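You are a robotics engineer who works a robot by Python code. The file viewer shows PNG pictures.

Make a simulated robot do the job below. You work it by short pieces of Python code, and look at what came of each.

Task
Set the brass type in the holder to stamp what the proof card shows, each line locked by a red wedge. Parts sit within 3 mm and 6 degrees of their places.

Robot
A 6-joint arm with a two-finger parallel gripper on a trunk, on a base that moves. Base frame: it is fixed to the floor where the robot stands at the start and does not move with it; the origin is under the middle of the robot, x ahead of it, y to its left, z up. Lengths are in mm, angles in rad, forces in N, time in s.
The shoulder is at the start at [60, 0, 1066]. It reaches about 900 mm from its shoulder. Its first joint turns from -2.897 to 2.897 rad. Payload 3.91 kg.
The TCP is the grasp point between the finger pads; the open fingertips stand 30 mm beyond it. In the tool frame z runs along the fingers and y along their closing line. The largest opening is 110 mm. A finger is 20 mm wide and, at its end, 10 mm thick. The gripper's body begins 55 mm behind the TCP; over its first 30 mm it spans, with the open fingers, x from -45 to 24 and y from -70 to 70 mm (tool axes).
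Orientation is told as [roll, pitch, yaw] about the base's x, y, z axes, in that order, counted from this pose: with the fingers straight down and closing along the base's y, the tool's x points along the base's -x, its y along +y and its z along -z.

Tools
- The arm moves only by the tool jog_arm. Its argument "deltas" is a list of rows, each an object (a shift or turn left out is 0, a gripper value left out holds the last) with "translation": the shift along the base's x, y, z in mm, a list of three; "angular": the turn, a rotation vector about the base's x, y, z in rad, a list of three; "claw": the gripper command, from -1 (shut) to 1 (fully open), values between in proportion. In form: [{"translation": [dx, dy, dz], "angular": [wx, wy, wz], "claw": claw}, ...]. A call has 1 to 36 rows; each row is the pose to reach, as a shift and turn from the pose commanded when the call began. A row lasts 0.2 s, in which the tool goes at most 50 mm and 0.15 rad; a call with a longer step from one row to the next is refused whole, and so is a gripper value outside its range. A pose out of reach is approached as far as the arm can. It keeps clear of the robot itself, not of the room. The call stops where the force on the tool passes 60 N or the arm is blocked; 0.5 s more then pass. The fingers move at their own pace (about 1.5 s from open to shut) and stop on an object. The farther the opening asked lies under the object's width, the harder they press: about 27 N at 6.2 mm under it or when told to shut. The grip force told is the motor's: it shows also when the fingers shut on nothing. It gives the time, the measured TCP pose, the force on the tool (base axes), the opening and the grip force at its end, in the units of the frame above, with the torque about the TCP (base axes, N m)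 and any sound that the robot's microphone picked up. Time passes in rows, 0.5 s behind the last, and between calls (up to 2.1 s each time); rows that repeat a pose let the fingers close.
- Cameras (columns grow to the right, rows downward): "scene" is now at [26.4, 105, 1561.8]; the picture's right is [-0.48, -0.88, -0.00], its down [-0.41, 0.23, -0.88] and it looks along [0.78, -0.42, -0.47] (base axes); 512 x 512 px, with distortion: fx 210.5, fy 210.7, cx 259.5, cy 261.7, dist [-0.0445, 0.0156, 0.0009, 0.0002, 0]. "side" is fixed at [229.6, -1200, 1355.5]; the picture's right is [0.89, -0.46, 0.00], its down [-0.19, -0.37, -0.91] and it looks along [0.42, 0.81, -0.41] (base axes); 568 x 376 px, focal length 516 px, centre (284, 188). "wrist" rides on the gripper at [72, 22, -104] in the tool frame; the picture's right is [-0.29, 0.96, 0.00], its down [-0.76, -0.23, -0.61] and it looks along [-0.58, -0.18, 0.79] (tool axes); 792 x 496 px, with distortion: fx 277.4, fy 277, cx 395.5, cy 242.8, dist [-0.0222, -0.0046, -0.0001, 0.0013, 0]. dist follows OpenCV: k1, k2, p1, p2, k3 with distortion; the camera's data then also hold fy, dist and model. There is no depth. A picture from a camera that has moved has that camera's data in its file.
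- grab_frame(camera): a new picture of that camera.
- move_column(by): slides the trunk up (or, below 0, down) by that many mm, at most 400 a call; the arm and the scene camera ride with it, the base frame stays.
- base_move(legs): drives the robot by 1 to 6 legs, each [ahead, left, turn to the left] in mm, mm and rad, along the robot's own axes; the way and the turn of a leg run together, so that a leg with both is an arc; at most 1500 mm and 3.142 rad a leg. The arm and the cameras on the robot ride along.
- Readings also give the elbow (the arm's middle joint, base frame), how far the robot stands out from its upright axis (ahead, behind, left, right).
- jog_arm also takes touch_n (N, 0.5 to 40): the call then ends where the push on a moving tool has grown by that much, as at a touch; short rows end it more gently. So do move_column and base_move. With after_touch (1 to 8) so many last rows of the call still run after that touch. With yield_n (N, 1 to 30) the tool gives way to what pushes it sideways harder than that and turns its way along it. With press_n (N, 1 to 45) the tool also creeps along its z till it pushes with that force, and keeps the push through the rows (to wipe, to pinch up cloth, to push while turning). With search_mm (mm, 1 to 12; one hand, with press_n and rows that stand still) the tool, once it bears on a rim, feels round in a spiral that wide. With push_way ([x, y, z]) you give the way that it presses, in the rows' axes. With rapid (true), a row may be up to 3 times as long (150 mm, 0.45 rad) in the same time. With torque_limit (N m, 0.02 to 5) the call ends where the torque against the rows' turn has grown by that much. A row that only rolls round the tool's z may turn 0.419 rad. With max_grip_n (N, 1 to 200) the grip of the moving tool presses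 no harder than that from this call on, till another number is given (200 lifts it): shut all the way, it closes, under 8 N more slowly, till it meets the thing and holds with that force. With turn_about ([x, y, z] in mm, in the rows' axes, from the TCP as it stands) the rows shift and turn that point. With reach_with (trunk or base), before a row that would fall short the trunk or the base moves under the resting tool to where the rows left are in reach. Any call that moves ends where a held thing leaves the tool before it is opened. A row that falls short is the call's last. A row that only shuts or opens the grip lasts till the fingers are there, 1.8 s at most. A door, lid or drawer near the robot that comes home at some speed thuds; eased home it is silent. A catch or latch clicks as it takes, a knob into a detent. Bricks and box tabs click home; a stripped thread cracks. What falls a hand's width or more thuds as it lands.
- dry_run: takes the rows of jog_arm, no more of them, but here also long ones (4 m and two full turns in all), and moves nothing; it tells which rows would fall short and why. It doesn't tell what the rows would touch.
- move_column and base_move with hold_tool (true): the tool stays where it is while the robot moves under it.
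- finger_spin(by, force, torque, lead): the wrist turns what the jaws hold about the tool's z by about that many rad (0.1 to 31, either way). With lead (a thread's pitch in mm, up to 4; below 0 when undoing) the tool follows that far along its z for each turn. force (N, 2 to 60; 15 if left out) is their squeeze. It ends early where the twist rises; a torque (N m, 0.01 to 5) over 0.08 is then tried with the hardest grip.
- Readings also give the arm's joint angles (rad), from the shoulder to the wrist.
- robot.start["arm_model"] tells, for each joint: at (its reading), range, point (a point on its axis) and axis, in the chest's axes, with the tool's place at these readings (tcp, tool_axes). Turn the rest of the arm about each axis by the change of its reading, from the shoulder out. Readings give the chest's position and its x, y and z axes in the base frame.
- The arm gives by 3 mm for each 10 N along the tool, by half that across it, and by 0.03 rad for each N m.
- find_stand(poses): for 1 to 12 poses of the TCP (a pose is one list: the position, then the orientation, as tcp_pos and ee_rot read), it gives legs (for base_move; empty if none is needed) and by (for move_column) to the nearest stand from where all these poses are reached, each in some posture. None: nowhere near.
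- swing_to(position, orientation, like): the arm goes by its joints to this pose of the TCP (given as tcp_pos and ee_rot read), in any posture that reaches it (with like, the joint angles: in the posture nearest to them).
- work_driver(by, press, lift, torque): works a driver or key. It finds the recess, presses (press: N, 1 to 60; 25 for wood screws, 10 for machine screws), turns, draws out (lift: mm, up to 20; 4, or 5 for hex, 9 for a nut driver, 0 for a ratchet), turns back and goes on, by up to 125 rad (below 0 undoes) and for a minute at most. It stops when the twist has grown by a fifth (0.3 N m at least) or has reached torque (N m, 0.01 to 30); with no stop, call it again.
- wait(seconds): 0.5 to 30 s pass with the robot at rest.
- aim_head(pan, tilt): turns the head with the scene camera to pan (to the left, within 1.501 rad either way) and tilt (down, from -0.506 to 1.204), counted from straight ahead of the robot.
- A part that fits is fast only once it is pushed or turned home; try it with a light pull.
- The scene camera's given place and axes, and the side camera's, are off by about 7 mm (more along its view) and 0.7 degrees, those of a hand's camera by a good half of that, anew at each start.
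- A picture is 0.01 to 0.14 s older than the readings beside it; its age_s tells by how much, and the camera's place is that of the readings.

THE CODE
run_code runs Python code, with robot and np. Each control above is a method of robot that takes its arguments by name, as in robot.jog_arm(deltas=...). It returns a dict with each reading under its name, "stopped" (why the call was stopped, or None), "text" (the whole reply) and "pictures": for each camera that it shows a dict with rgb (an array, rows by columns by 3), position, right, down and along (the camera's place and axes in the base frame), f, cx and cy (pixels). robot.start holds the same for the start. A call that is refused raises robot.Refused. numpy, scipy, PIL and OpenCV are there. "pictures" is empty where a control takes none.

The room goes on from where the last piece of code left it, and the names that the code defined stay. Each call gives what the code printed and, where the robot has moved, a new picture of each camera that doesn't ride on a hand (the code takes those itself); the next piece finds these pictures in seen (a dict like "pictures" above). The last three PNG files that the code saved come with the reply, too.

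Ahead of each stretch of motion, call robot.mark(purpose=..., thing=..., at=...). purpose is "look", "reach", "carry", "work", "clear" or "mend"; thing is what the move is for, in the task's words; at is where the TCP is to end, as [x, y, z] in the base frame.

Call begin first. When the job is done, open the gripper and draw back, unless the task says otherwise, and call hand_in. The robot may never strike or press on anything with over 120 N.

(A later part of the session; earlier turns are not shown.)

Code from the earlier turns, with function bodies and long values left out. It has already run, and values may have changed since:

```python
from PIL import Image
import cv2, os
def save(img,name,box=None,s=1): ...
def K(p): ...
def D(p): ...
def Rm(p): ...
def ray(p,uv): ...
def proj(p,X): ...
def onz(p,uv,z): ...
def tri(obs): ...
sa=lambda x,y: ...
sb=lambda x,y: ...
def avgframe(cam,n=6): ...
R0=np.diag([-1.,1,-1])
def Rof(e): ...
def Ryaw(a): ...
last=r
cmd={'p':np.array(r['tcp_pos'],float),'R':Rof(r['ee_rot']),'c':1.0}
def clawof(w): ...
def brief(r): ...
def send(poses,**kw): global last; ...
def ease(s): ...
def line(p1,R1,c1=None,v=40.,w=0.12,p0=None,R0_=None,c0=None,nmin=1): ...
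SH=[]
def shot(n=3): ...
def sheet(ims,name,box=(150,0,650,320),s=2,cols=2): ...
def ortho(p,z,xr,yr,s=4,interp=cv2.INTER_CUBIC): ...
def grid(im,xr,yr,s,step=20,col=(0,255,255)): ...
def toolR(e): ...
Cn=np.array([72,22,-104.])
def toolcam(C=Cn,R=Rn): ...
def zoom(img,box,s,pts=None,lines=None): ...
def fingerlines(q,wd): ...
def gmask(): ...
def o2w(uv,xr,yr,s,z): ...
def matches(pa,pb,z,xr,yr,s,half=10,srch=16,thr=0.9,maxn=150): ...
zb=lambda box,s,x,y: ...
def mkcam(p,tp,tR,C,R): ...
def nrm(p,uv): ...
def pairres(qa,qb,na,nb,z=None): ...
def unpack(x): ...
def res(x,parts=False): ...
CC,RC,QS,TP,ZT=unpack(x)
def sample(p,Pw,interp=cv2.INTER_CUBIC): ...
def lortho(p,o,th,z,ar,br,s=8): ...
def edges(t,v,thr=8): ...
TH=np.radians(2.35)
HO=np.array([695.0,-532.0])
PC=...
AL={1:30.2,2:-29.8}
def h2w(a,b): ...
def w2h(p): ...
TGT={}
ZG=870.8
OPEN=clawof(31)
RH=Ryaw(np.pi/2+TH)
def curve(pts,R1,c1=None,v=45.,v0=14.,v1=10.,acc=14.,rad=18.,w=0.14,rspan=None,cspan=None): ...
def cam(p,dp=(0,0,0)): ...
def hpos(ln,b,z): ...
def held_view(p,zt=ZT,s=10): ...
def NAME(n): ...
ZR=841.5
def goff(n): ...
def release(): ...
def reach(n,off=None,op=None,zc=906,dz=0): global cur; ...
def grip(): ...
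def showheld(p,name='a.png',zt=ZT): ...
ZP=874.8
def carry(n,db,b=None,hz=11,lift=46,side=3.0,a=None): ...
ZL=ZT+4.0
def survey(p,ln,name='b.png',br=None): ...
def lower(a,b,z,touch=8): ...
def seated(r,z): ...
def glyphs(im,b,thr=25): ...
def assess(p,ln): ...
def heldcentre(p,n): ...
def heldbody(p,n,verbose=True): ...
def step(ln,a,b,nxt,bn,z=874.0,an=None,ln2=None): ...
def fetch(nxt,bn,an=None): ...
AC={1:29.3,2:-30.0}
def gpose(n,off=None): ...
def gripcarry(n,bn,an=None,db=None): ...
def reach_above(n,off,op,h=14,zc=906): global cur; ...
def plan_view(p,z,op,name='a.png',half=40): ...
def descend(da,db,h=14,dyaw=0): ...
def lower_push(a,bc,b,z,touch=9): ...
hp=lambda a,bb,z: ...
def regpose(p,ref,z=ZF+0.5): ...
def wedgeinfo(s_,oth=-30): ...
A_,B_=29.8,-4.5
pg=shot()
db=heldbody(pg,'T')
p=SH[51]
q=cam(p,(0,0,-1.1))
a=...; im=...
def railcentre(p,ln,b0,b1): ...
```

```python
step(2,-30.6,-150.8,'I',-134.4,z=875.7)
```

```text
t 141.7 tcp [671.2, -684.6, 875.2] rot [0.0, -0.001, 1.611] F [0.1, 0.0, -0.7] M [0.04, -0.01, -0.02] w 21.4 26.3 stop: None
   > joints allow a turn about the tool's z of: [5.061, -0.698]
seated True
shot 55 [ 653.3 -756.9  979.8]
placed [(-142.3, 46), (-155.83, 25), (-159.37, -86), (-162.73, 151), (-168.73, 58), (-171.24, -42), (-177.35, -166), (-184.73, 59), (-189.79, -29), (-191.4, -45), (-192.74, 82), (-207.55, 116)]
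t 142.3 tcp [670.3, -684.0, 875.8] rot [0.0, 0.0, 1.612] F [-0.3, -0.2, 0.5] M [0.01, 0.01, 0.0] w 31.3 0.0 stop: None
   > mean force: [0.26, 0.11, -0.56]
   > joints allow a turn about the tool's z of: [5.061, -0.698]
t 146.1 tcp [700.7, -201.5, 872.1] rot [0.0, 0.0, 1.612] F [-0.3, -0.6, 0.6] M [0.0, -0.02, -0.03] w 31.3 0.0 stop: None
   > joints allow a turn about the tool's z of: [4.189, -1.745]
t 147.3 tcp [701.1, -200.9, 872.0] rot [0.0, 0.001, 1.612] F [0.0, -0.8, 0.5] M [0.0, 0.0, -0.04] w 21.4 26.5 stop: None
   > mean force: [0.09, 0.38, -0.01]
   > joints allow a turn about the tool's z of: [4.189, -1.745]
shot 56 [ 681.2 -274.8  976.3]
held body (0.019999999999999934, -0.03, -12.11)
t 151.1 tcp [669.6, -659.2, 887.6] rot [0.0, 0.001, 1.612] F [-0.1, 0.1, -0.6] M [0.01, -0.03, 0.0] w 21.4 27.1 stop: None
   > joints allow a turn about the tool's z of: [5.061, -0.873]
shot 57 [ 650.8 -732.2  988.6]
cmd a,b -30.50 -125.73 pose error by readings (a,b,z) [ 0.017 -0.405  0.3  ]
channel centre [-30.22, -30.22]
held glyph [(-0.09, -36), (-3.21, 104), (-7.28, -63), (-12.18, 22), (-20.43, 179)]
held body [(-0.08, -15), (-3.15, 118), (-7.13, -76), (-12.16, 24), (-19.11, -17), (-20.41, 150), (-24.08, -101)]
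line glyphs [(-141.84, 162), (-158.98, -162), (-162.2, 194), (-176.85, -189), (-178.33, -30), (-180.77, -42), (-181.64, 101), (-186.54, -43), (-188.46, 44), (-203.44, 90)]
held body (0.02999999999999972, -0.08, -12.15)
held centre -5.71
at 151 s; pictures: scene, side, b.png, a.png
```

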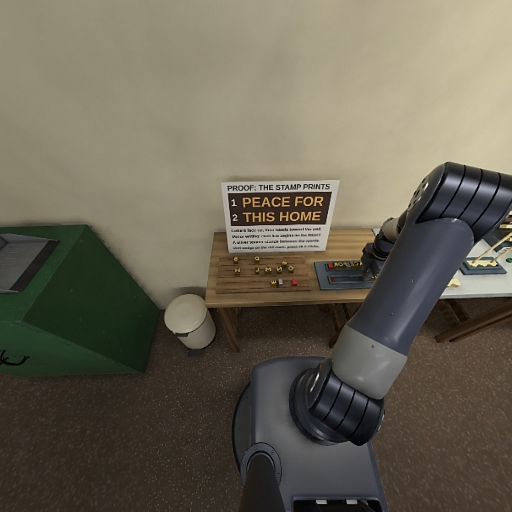

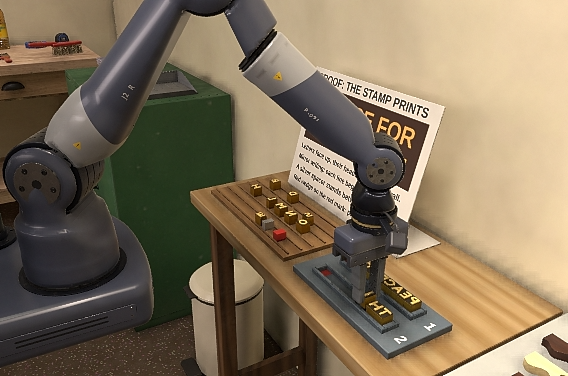

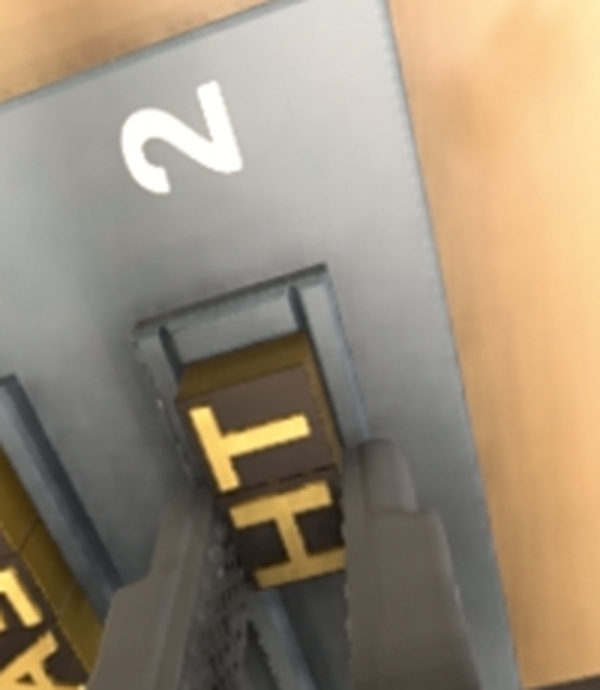

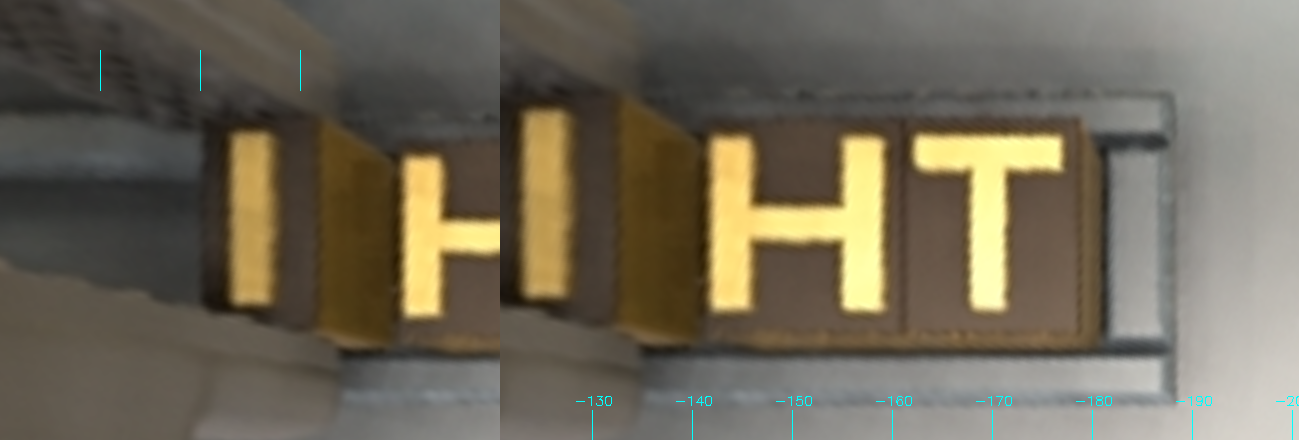

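```python
step(2,-30.25,-129.2,None,None,z=875.7)
PC['S']=(735.8,-357.6,-1.5,16.1,0)
if last['grip_width']>28:
    reach_above('S',-2.0,29); p=shot()
    Image.fromarray(np.hstack([plan_view(p,849.7,29),lortho(cam(p),(735.7,-357.6),np.radians(86.7),ZT,(-16,16),(-16,16),25)[0]])).save('a.png')
```

```text
t 152.5 tcp [669.8, -661.7, 875.3] rot [0.001, 0.001, 1.612] F [-0.6, -0.3, -0.1] M [-0.02, 0.0, -0.01] w 21.4 26.4 stop: None
   > joints allow a turn about the tool's z of: [5.061, -0.873]
seated True
shot 58 [ 650.5 -734.9  979. ]
placed [(-128.91, -26), (-131.87, 100), (-135.78, -67), (-140.38, -34), (-141.83, 163), (-155.7, 27), (-159.07, -169), (-160.88, -32), (-162.38, 164), (-168.38, 50), (-170.95, -37), (-177.11, -182), (-178.59, -29), (-182.29, 102), (-187.1, -41)]
t 153.1 tcp [669.6, -661.9, 875.8] rot [0.001, 0.001, 1.612] F [-0.2, 1.0, 0.6] M [0.01, -0.03, 0.02] w 31.3 0.1 stop: None
   > mean force: [-0.33, -0.07, -0.28]
   > joints allow a turn about the tool's z of: [5.061, -0.873]
t 157.1 tcp [733.1, -357.5, 884.8] rot [-0.005, 0.002, -0.025] F [-0.5, 1.0, -1.6] M [0.0, 0.0, -0.02] w 29.2 0.1 stop: None
   > joints allow a turn about the tool's z of: [2.793, -3.142]
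shot 59 [ 661.4 -332.6  989.8]
at 157 s; pictures: scene, side, b.png, a.png
```

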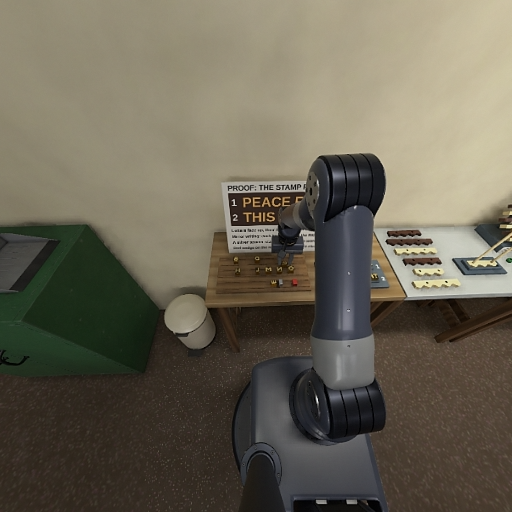

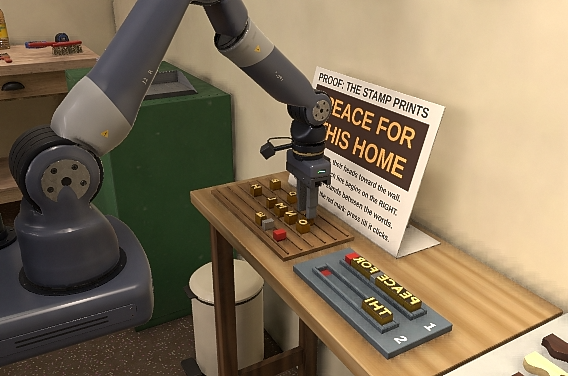

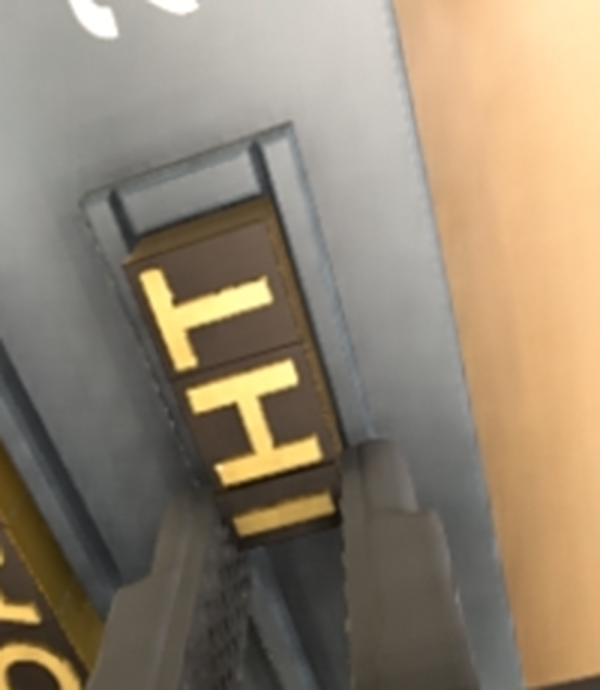

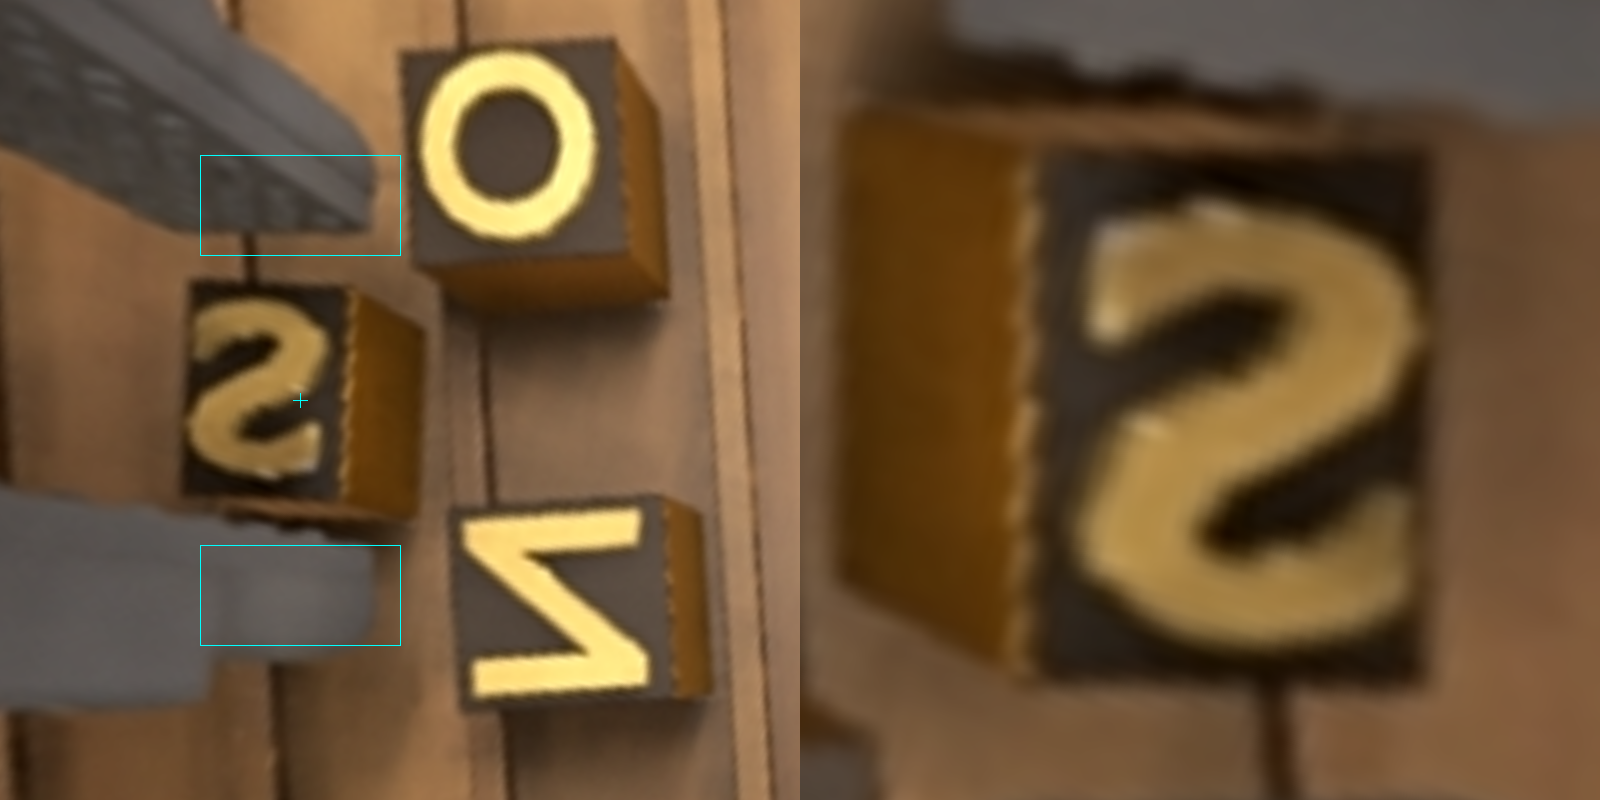

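```python
from scipy.ndimage import shift as ndshift, center_of_mass, label
outs=[]
for i in (11,12,59,3):
    q=cam(SH[i]) if i>5 else QS[i]
    im=lortho(q,(735.7,-357.6),np.radians(86.7),ZT,(-13,13),(-11,11),20)[0]
    g=cv2.GaussianBlur(im[...,1].astype(np.float32),(0,0),2.5)
    hi=np.percentile(g[100:420,100:340],85); lo=np.percentile(g[100:420,100:340],8)
    m=(g>(hi+lo)/2)&(im[...,0].astype(int)-im[...,2]>35); lab,n=label(m); k=np.bincount(lab[200:320,180:260].ravel())[1:].argmax()+1; m=lab==k
    ys,xs=np.nonzero(m); y0,y1,x0,x1=ys.min(),ys.max(),xs.min(),xs.max(); ym=(y0+y1)//2
    up=m[:ym-20]; dn=m[ym+20:]
    f=lambda mm:(np.nonzero(mm.any(0))[0].min()-x0,x1-np.nonzero(mm.any(0))[0].max())
    print(i,'size',(x1-x0)/20,(y1-y0)/20,'insets left,right: upper',np.array(f(up))/20,'lower',np.array(f(dn))/20,'area upper/lower',m[:ym].sum()/400,m[ym:].sum()/400)
    c=m[y0:y1+1,x0:x1+1]; o=np.zeros((400,330,3),np.uint8); o[10:10+c.shape[0],10:10+c.shape[1],0]=c[:390,:320]*255; o[10:10+c.shape[0],10:10+c.shape[1],1]=c[::-1,::-1][:390,:320]*255
    outs.append(np.vstack([cv2.resize(im,(330,390)),o]))
Image.fromarray(np.hstack(outs)).save('a.png')
```

```text
11 size 12.9 17.3 insets left,right: upper [0.8 0. ] lower [0.  0.1] area upper/lower 64.3975 65.81
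12 size 12.75 17.0 insets left,right: upper [0.75 0.  ] lower [0.   0.05] area upper/lower 62.42 65.4275
59 size 13.7 17.55 insets left,right: upper [0.35 0.  ] lower [0.  0.5] area upper/lower 69.98 73.325
3 size 13.05 17.5 insets left,right: upper [0.45 0.  ] lower [0. 0.] area upper/lower 69.0225 72.445
at 157 s; pictures: a.png
```

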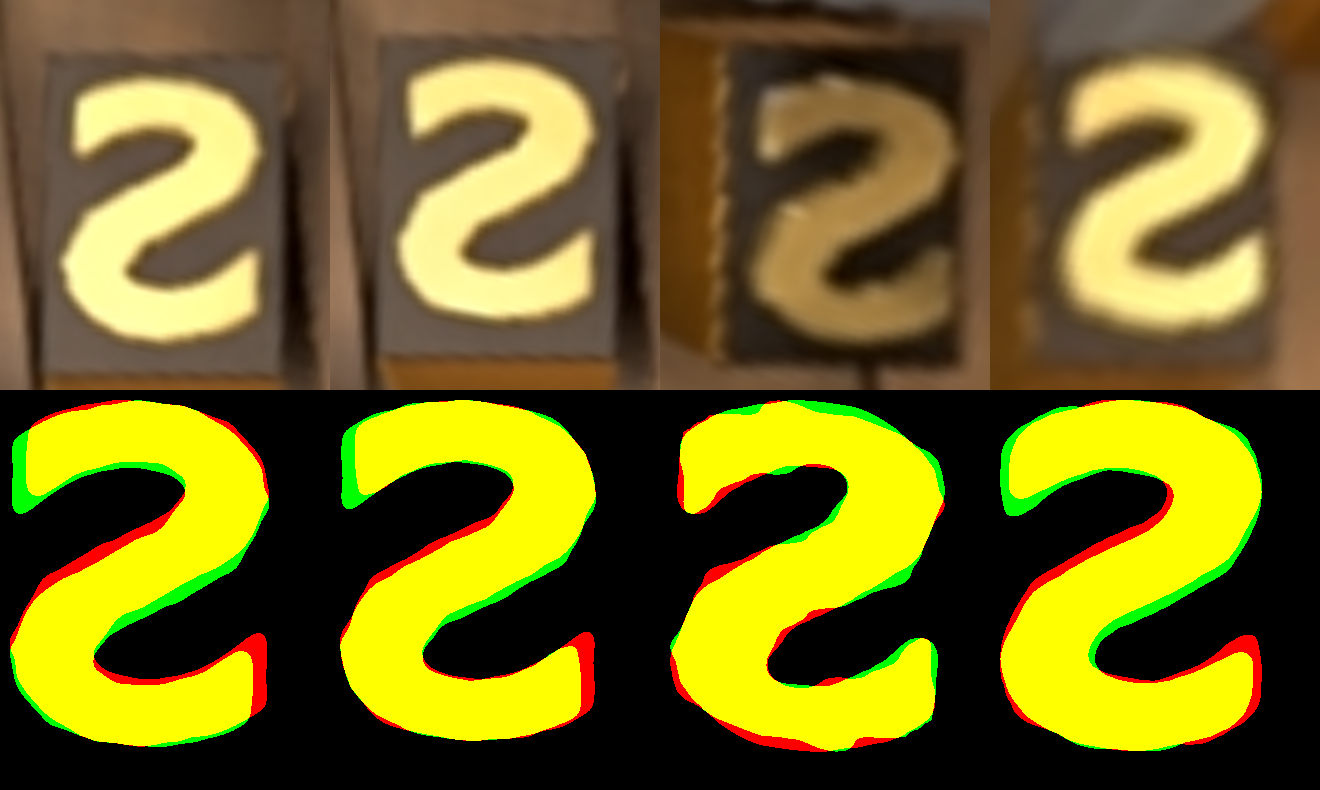

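```python
r=descend(0.7,0.8)
if not r['stopped']:
    grip(); pg=shot(); im,a,b=held_view(pg); m=(a>-4)&(a<9); print(edges(b,im[m][...,0].mean(0),9)); print(glyphs(im[m],b,18)); showheld(pg,'b.png')
```

```text
t 158.1 tcp [735.7, -358.6, 870.9] rot [-0.005, 0.002, -0.025] F [-0.5, 0.2, -0.1] M [0.0, -0.01, 0.0] w 29.2 0.0 stop: None
   > joints allow a turn about the tool's z of: [2.793, -3.142]
t 159.2 tcp [735.5, -358.6, 871.2] rot [0.003, 0.003, -0.027] F [0.6, -0.5, 1.7] M [0.03, -0.06, 0.01] w 21.5 27.0 stop: None
   > mean force: [-0.06, 0.21, 0.62]
   > joints allow a turn about the tool's z of: [2.793, -3.142]
shot 60 [ 662.3 -335.1  975.5]
[(9.5, -39), (8.31, 27), (0.35, 15), (-4.36, -32), (-6.46, 58), (-7.61, -21), (-14.8, 22), (-16.4, -9), (-20.42, -37), (-21.48, 26)]
[(9.48, -39), (8.62, 46), (-4.69, -61), (-6.38, 46), (-7.66, -36), (-14.84, 36), (-20.58, -67), (-21.57, 52)]
held edges (8.9, 10.2) [(9.19, -68), (1.96, -6), (-6.47, 32), (-7.54, -8), (-10.38, -12), (-12.1, 11), (-12.64, 13), (-13.48, 14), (-13.71, 14), (-16.15, -18)]
held edges (-3, 8) [(9.48, -40), (8.31, 29), (0.35, 18), (-1.68, -7), (-4.4, -33), (-6.45, 59), (-7.62, -22), (-12.13, -8), (-14.8, 22), (-16.4, -9), (-17.4, 6), (-19.25, 9), (-20.38, -39), (-21.44, 25)]
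at 159 s; pictures: scene, side, b.png
```

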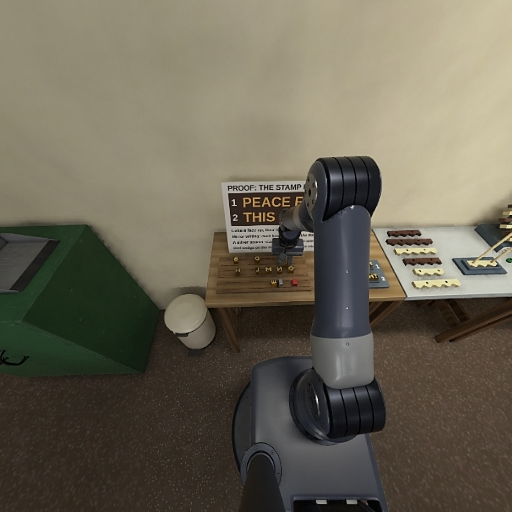

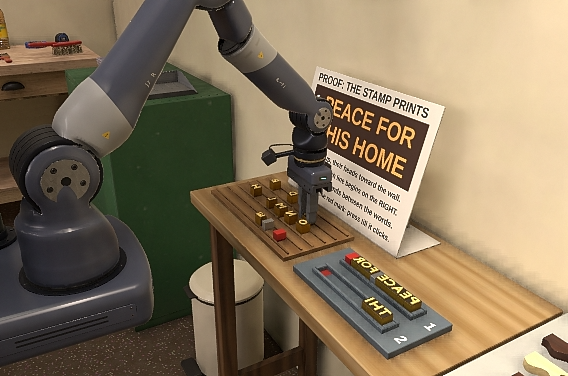

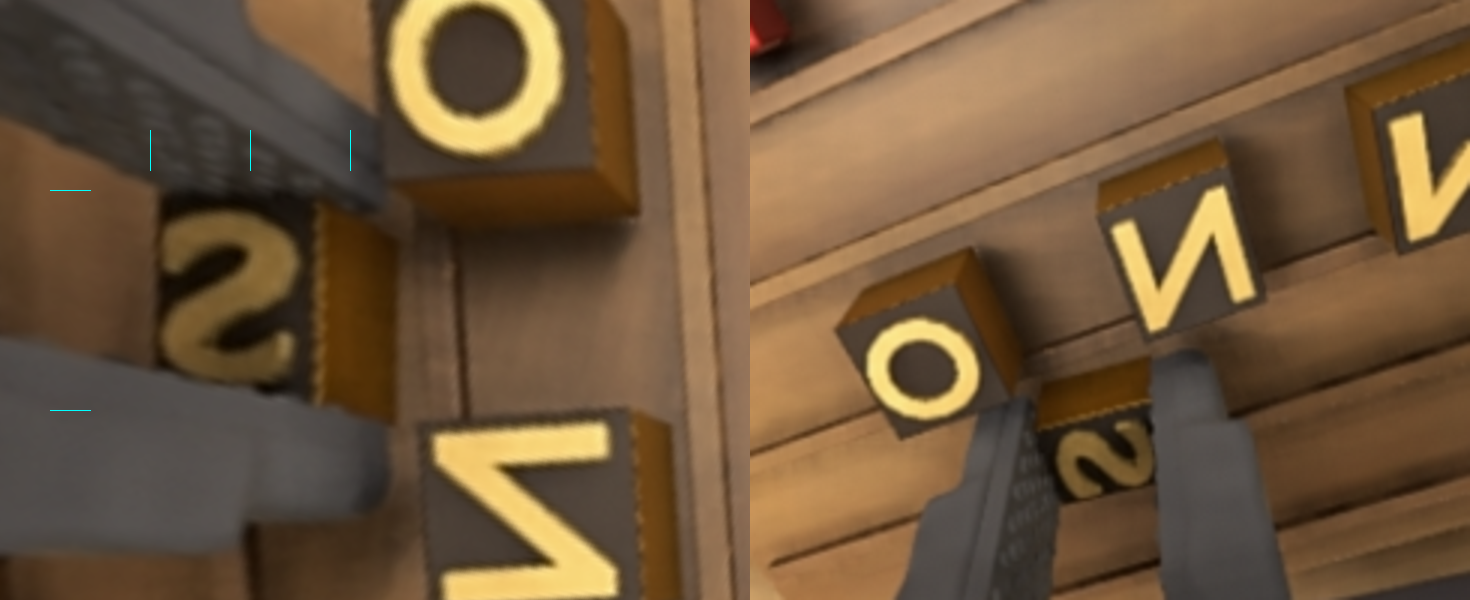

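```python
RH2=Ryaw(-np.pi/2+TH)
h=np.r_[h2w(-30.0,-114.5),ZP+11.5]; g=cmd['p'].copy()
robot.mark(purpose='carry',thing='brass type S',at=np.r_[h2w(-30,-117),ZP].tolist())
r=send(curve([np.r_[g[:2],ZG+46],np.r_[h[:2],ZG+46],h],RH2,v=46,v0=10,v1=6,rad=17,rspan=(36,30)))
p=shot(); rd=(p['tcp']+p['position']-p['cmd']['R']@R0@Cn)/2-p['cmd']['p']; print('err',w2h(HO+rd[:2]),rd[2])
q=cam(p,(0,0,rd[2]))
for br in ((-95,-85),(-75,-65)):
    im,a,b=lortho(q,HO,TH,ZR,(-55,55),br); print('rails',edges(a,im[...,2].mean(1),25))
im,a,b=lortho(q,HO,TH,ZL,(-38,-24),(-185,-120)); print('line2',glyphs(im,b))
im,a,b=lortho(q,HO,TH,ZL,(20,39),(-150,-40)); print('line1',glyphs(im,b,100))
im,a,b=held_view(p); m=(a>-4)&(a<9); print('held',edges(b,im[m][...,0].mean(0),9))
Image.fromarray(lortho(q,HO,TH,ZL,(-60,50),(-190,-60),8)[0]).save('a.png')
```

```text
t 163.4 tcp [670.0, -646.3, 886.7] rot [-0.002, 0.003, -1.528] F [-0.7, 0.3, -0.9] M [-0.01, -0.01, 0.01] w 21.5 26.3 stop: None
   > joints allow a turn about the tool's z of: [1.92, -4.014]
shot 61 [ 687.9 -574.   990.4]
err [-0.241  1.074] 0.25
rails [(43.32, 67), (20.81, 33), (19.74, -120), (17.78, -38), (16.71, 48), (-12.44, 27), (-14.11, 38), (-18.77, -37), (-42.57, 34)]
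rails [(44.45, -45), (42.53, 90), (39.02, -75), (35.38, 101), (31.62, -77), (16.77, 51), (-14.0, 44), (-18.7, -42), (-42.47, 45)]
line2 [(-130.58, -101), (-134.51, 157), (-138.29, -123), (-144.48, 149), (-162.06, -117), (-170.14, 75), (-172.07, -89)]
line1 [(-43.43, 248), (-61.56, -202), (-65.1, 184), (-76.57, -189), (-77.69, 133), (-90.04, -103), (-92.81, 138), (-105.22, -136), (-108.38, 128), (-124.68, -174), (-128.37, 107), (-128.76, 105), (-145.54, -121), (-149.19, 132)]
held [(19.18, -15), (17.96, 17), (15.86, 103), (12.32, -141), (11.01, 18), (9.85, -11), (8.67, 55), (0.42, 18), (-1.16, -12), (-3.58, -39), (-6.87, 16), (-14.95, -12)]
at 163 s; pictures: scene, side, a.png
```

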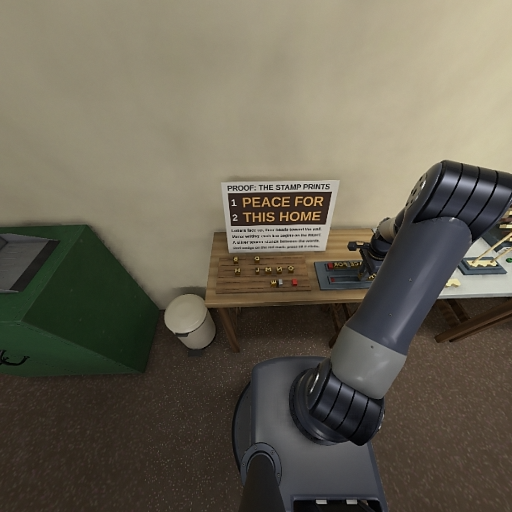

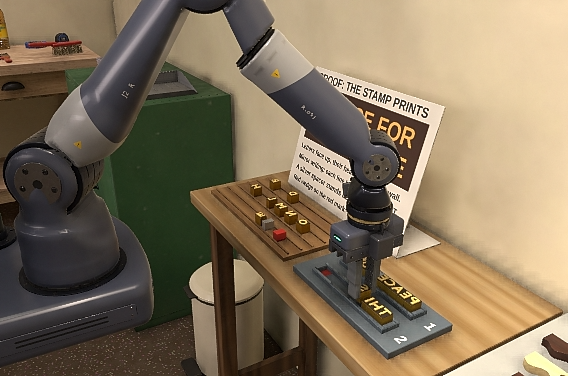

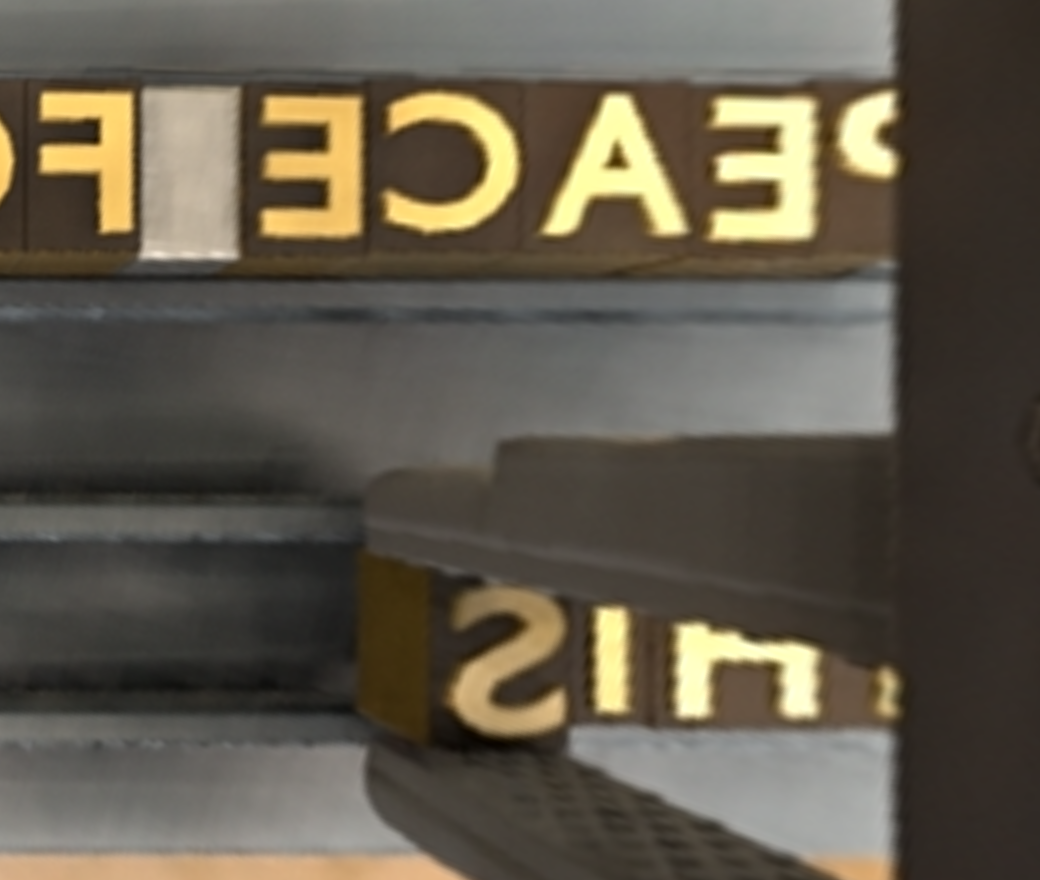

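```python
hp2=lambda a,bb,z:(np.r_[h2w(a,bb),z],RH2,cmd['c'])
z=875.1
r=send([hp2(-30.4,-115.2,z+8.5),hp2(-30.4,-116.2,z+5.5),hp2(-30.4,-117.5,z+2),hp2(-30.4,-118.1,z+.5),hp2(-30.4,-118.2,z)],touch_n=8)
if seated(r,z):
    pl=shot(); im,a,b=lortho(cam(pl),HO,TH,ZL,(-38,-24),(-165,-105)); print('line2',glyphs(im,b))
    sheet([pl['rgb']],'b.png',box=(290,60,490,290),s=3)
    release()
    PC['sp2']=(651.3,-338.0,2.3,12.1,90)
    reach_above('sp2',4.8,29); p=shot()
    Image.fromarray(np.hstack([plan_view(p,846.5,29),plan_view(p,849.7,29)])).save('a.png')
```

```text
t 164.6 tcp [668.8, -651.3, 873.9] rot [-0.002, 0.003, -1.528] F [0.0, -0.5, -0.9] M [0.01, 0.01, -0.01] w 21.5 26.7 stop: None
   > joints allow a turn about the tool's z of: [1.92, -4.014]
seated True
shot 62 [ 689.5 -577.7  979.3]
line2 [(-114.41, 90), (-127.24, -126), (-128.82, 36), (-133.89, 149), (-137.84, -125), (-143.91, 154), (-161.23, -123)]
t 165.3 tcp [668.8, -651.8, 873.9] rot [-0.003, 0.003, -1.528] F [0.5, -0.3, -0.3] M [0.0, 0.01, 0.04] w 31.6 0.1 stop: None
   > mean force: [-0.06, -0.3, -0.31]
   > joints allow a turn about the tool's z of: [1.92, -4.014]
t 171.4 tcp [650.9, -333.7, 886.2] rot [0.004, -0.001, 1.613] F [-0.5, 0.4, -0.6] M [-0.01, 0.01, 0.04] w 29.0 0.1 stop: None
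   > joints allow a turn about the tool's z of: [4.363, -1.571]
shot 63 [ 632.7 -406.2  989.7]
at 171 s; pictures: scene, side, b.png, a.png
```

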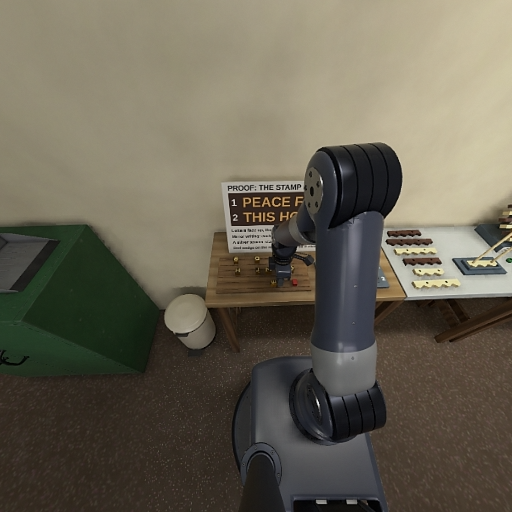

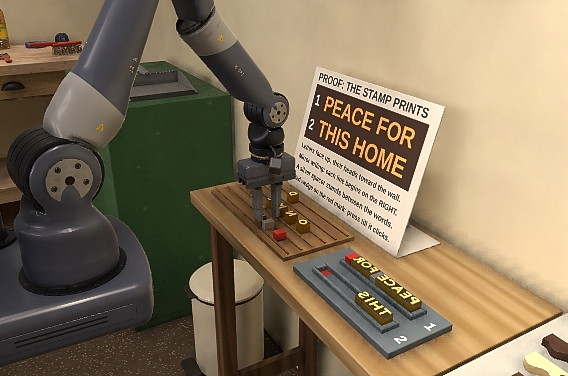

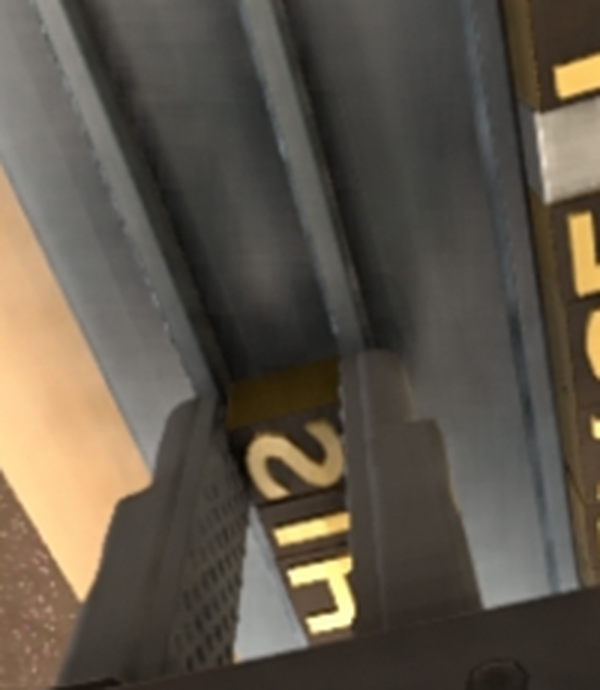

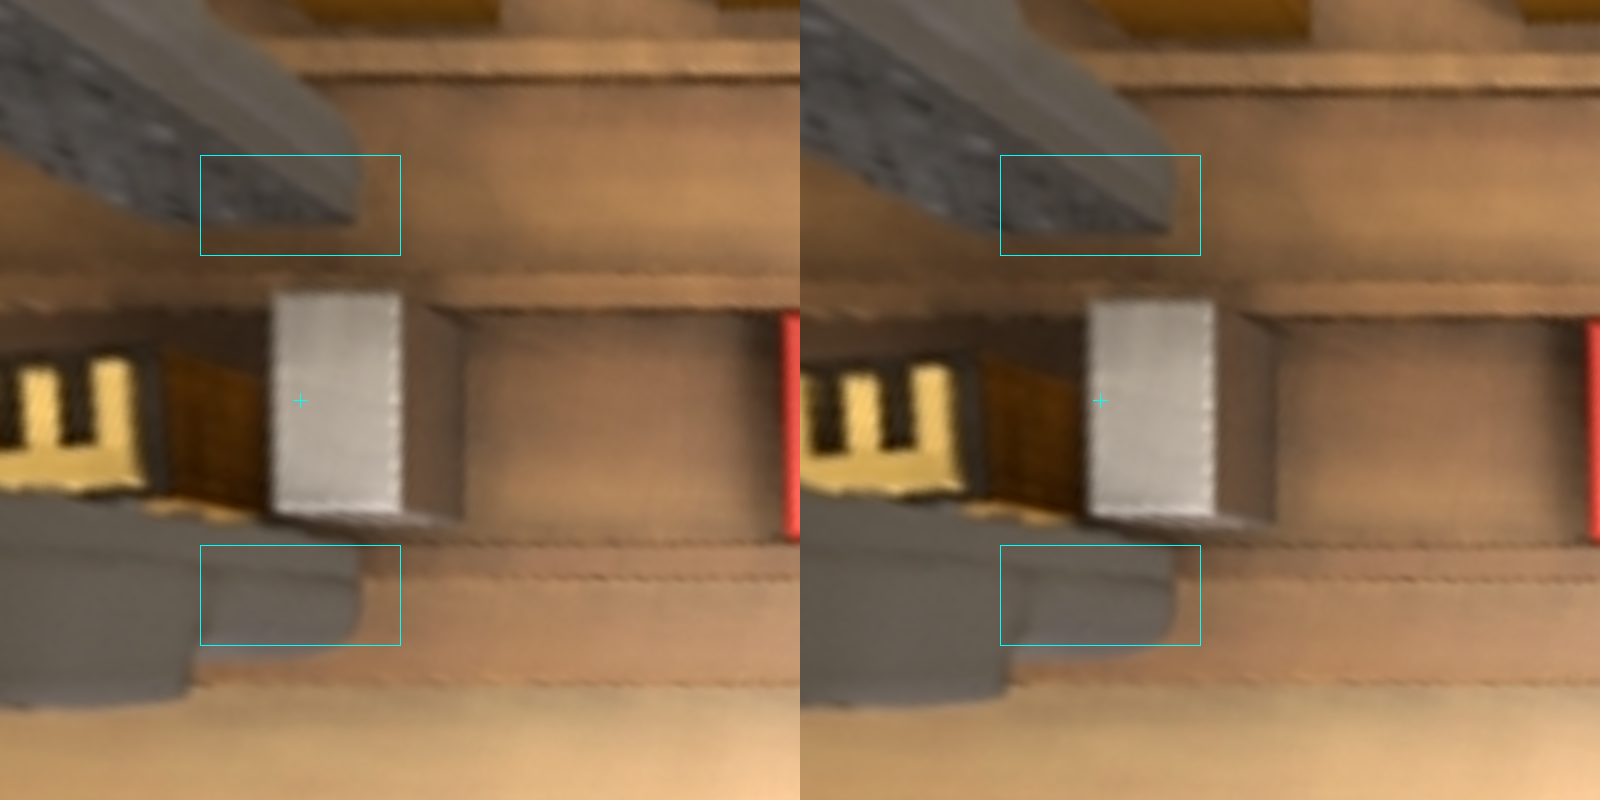

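```python
r=descend(-0.1,1.4,h=14.8)
if not r['stopped']:
    grip(); pg=shot(); im,a,b=held_view(pg,846.5); e=edges(b,im[(a>-4)&(a<9)][...,2].mean(0),30); print(e); showheld(pg,'b.png',846.5)
    TGT['sp2']=(2,-104.6); carry('sp2',-5.0); p=shot(); assess(p,2)
    im,a,b=held_view(p,846.5); print(edges(b,im[(a>-4)&(a<9)][...,2].mean(0),20))
```

```text
t 172.5 tcp [650.1, -332.7, 870.1] rot [0.004, -0.001, 1.613] F [0.0, 0.1, -0.7] M [0.01, -0.01, 0.03] w 29.0 0.1 stop: None
   > joints allow a turn about the tool's z of: [4.363, -1.571]
t 173.1 tcp [649.7, -333.2, 870.4] rot [0.004, 0.001, 1.613] F [-0.4, 0.9, -0.3] M [-0.04, -0.01, -0.01] w 21.0 16.4 stop: None
   > mean force: [0.09, -0.17, -0.16]
   > joints allow a turn about the tool's z of: [4.363, -1.571]
shot 64 [ 632.1 -406.7  975.7]
[(17.38, -37), (2.45, 65), (-10.44, -82)]
held edges (8.9, 10.2) [(2.19, 34), (-0.54, 7), (-9.15, 8), (-10.4, -35), (-13.48, -18), (-16.12, 6), (-20.85, 7), (-21.26, 7), (-22.71, 15), (-26.72, 6), (-27.74, 6)]
held edges (-3, 8) [(19.76, 11), (17.4, -64), (13.47, 9), (2.39, 59), (-9.49, 16), (-10.43, -72), (-11.56, 6), (-17.77, 9), (-19.87, 7)]
t 176.3 tcp [667.5, -631.2, 886.7] rot [-0.001, -0.001, 1.612] F [0.0, -0.1, -0.7] M [-0.03, 0.01, 0.01] w 20.9 26.8 stop: None
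   > joints allow a turn about the tool's z of: [5.061, -0.873]
shot 65 [ 649.5 -703.   990.1]
cmd a,b -30.50 -96.60 pose error by readings (a,b,z) [-0.509 -0.89   0.6  ]
channel centre [-30.75, -30.75]
held glyph [(-0.07, 76), (-11.35, 33), (-12.2, -126), (-18.39, -22), (-19.96, 160)]
held body [(-0.06, 67), (-11.24, 16), (-12.25, -101), (-20.08, 68), (-26.87, 19)]
line glyphs [(-111.77, 153), (-124.45, -148), (-126.44, -52), (-127.8, 42), (-131.19, 175), (-135.02, -168), (-139.17, -58), (-140.21, 47), (-141.16, 190), (-158.19, -223), (-159.51, -39), (-160.25, 47), (-161.55, 230), (-175.97, -216)]
[(2.13, 60), (-10.43, -98), (-18.57, 38)]
at 176 s; pictures: scene, side, b.png, a.png
```

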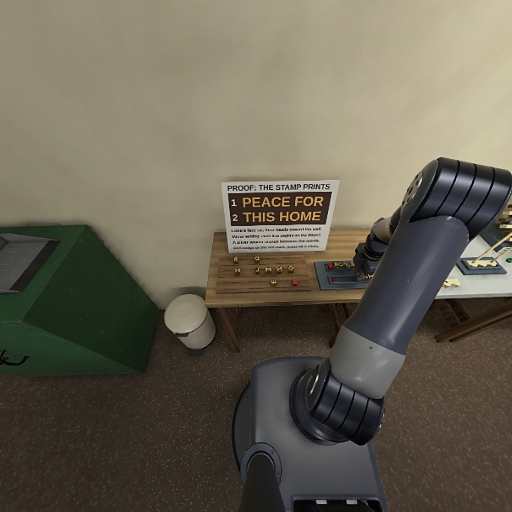

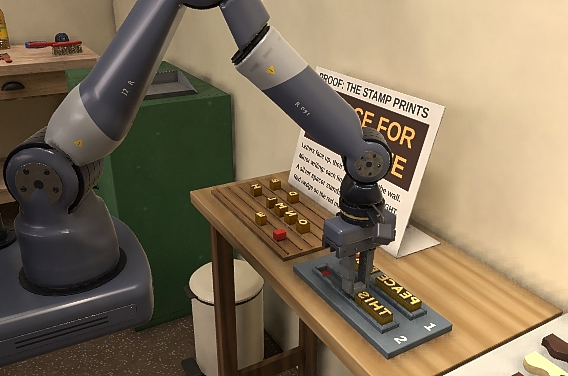

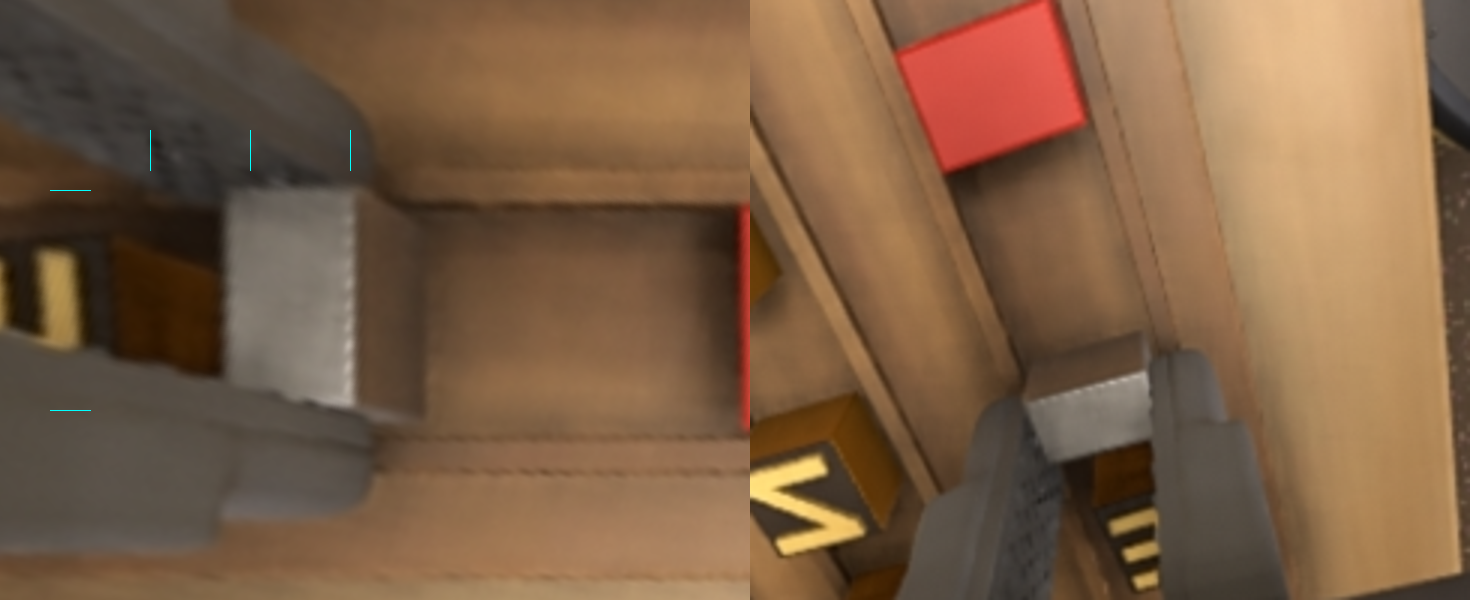

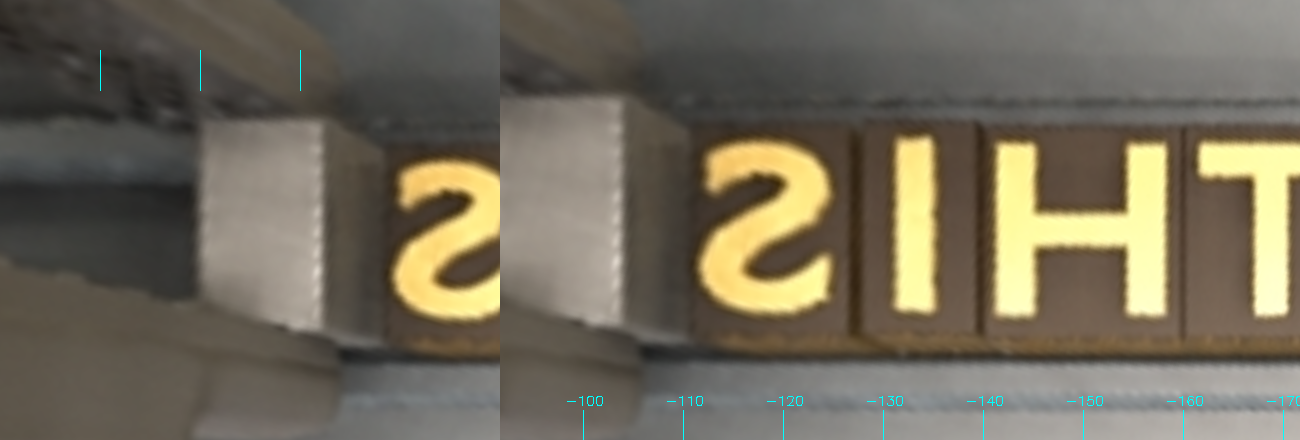

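```python
step(2,-30.7,-100.0,'H2',-88.2,z=874.3)
```

```text
t 177.5 tcp [667.7, -633.4, 874.1] rot [-0.003, -0.001, 1.612] F [0.9, 0.3, -0.3] M [0.06, -0.05, 0.01] w 20.9 26.6 stop: None
   > joints allow a turn about the tool's z of: [5.061, -0.873]
seated True
shot 66 [ 648.8 -705.6  978.7]
placed [(-100.3, 73), (-111.31, 25), (-112.23, -137), (-113.16, 168), (-125.82, -149), (-127.88, -39), (-128.85, 41), (-131.99, 205), (-135.86, -173), (-140.08, -48), (-142.02, 208), (-159.13, -228)]
t 178.2 tcp [668.0, -633.7, 874.0] rot [-0.001, -0.001, 1.612] F [0.3, -0.3, 0.2] M [0.04, 0.01, 0.0] w 30.9 0.1 stop: None
   > mean force: [0.43, -0.04, 0.21]
   > joints allow a turn about the tool's z of: [5.061, -0.873]
t 182.0 tcp [698.6, -172.2, 871.7] rot [-0.001, 0.001, 1.612] F [-0.3, -0.3, -0.5] M [-0.02, -0.04, -0.01] w 30.9 0.0 stop: None
   > joints allow a turn about the tool's z of: [4.014, -1.92]
t 182.6 tcp [699.1, -173.2, 872.2] rot [-0.001, 0.001, 1.612] F [0.6, 1.3, 3.4] M [-0.02, -0.06, -0.03] w 21.4 17.9 stop: None
   > mean force: [0.38, -0.01, 0.35]
   > joints allow a turn about the tool's z of: [4.014, -1.92]
shot 67 [ 680.4 -244.6  975.3]
held body (0.22000000000000028, 8.28, -12.24)
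t 186.6 tcp [666.7, -616.5, 886.1] rot [-0.001, 0.001, 1.612] F [-0.1, 0.5, -1.7] M [0.03, 0.01, 0.03] w 21.6 26.6 stop: None
   > joints allow a turn about the tool's z of: [5.061, -0.873]
shot 68 [ 649.6 -690.3  991. ]
cmd a,b -30.50 -83.62 pose error by readings (a,b,z) [-0.297 -0.167  0.75 ]
channel centre [-29.99, -29.9]
held glyph [(8.19, -23), (7.21, 72), (-10.43, -89), (-12.4, 23), (-20.4, 127)]
held body [(7.23, 68), (3.41, -52), (-5.71, 89), (-10.16, -83), (-12.33, 25), (-19.1, -17), (-20.36, 97)]
line glyphs [(-99.72, 130), (-111.57, -156), (-112.71, 204), (-125.43, -199), (-127.21, -59), (-128.05, 56), (-131.56, 197), (-135.3, -200), (-139.26, -54), (-140.32, 36), (-141.54, 226), (-158.54, -227), (-159.78, -59), (-160.39, 62), (-161.93, 230)]
held body None
held centre -1.2
at 187 s; pictures: scene, side, b.png, a.png
```

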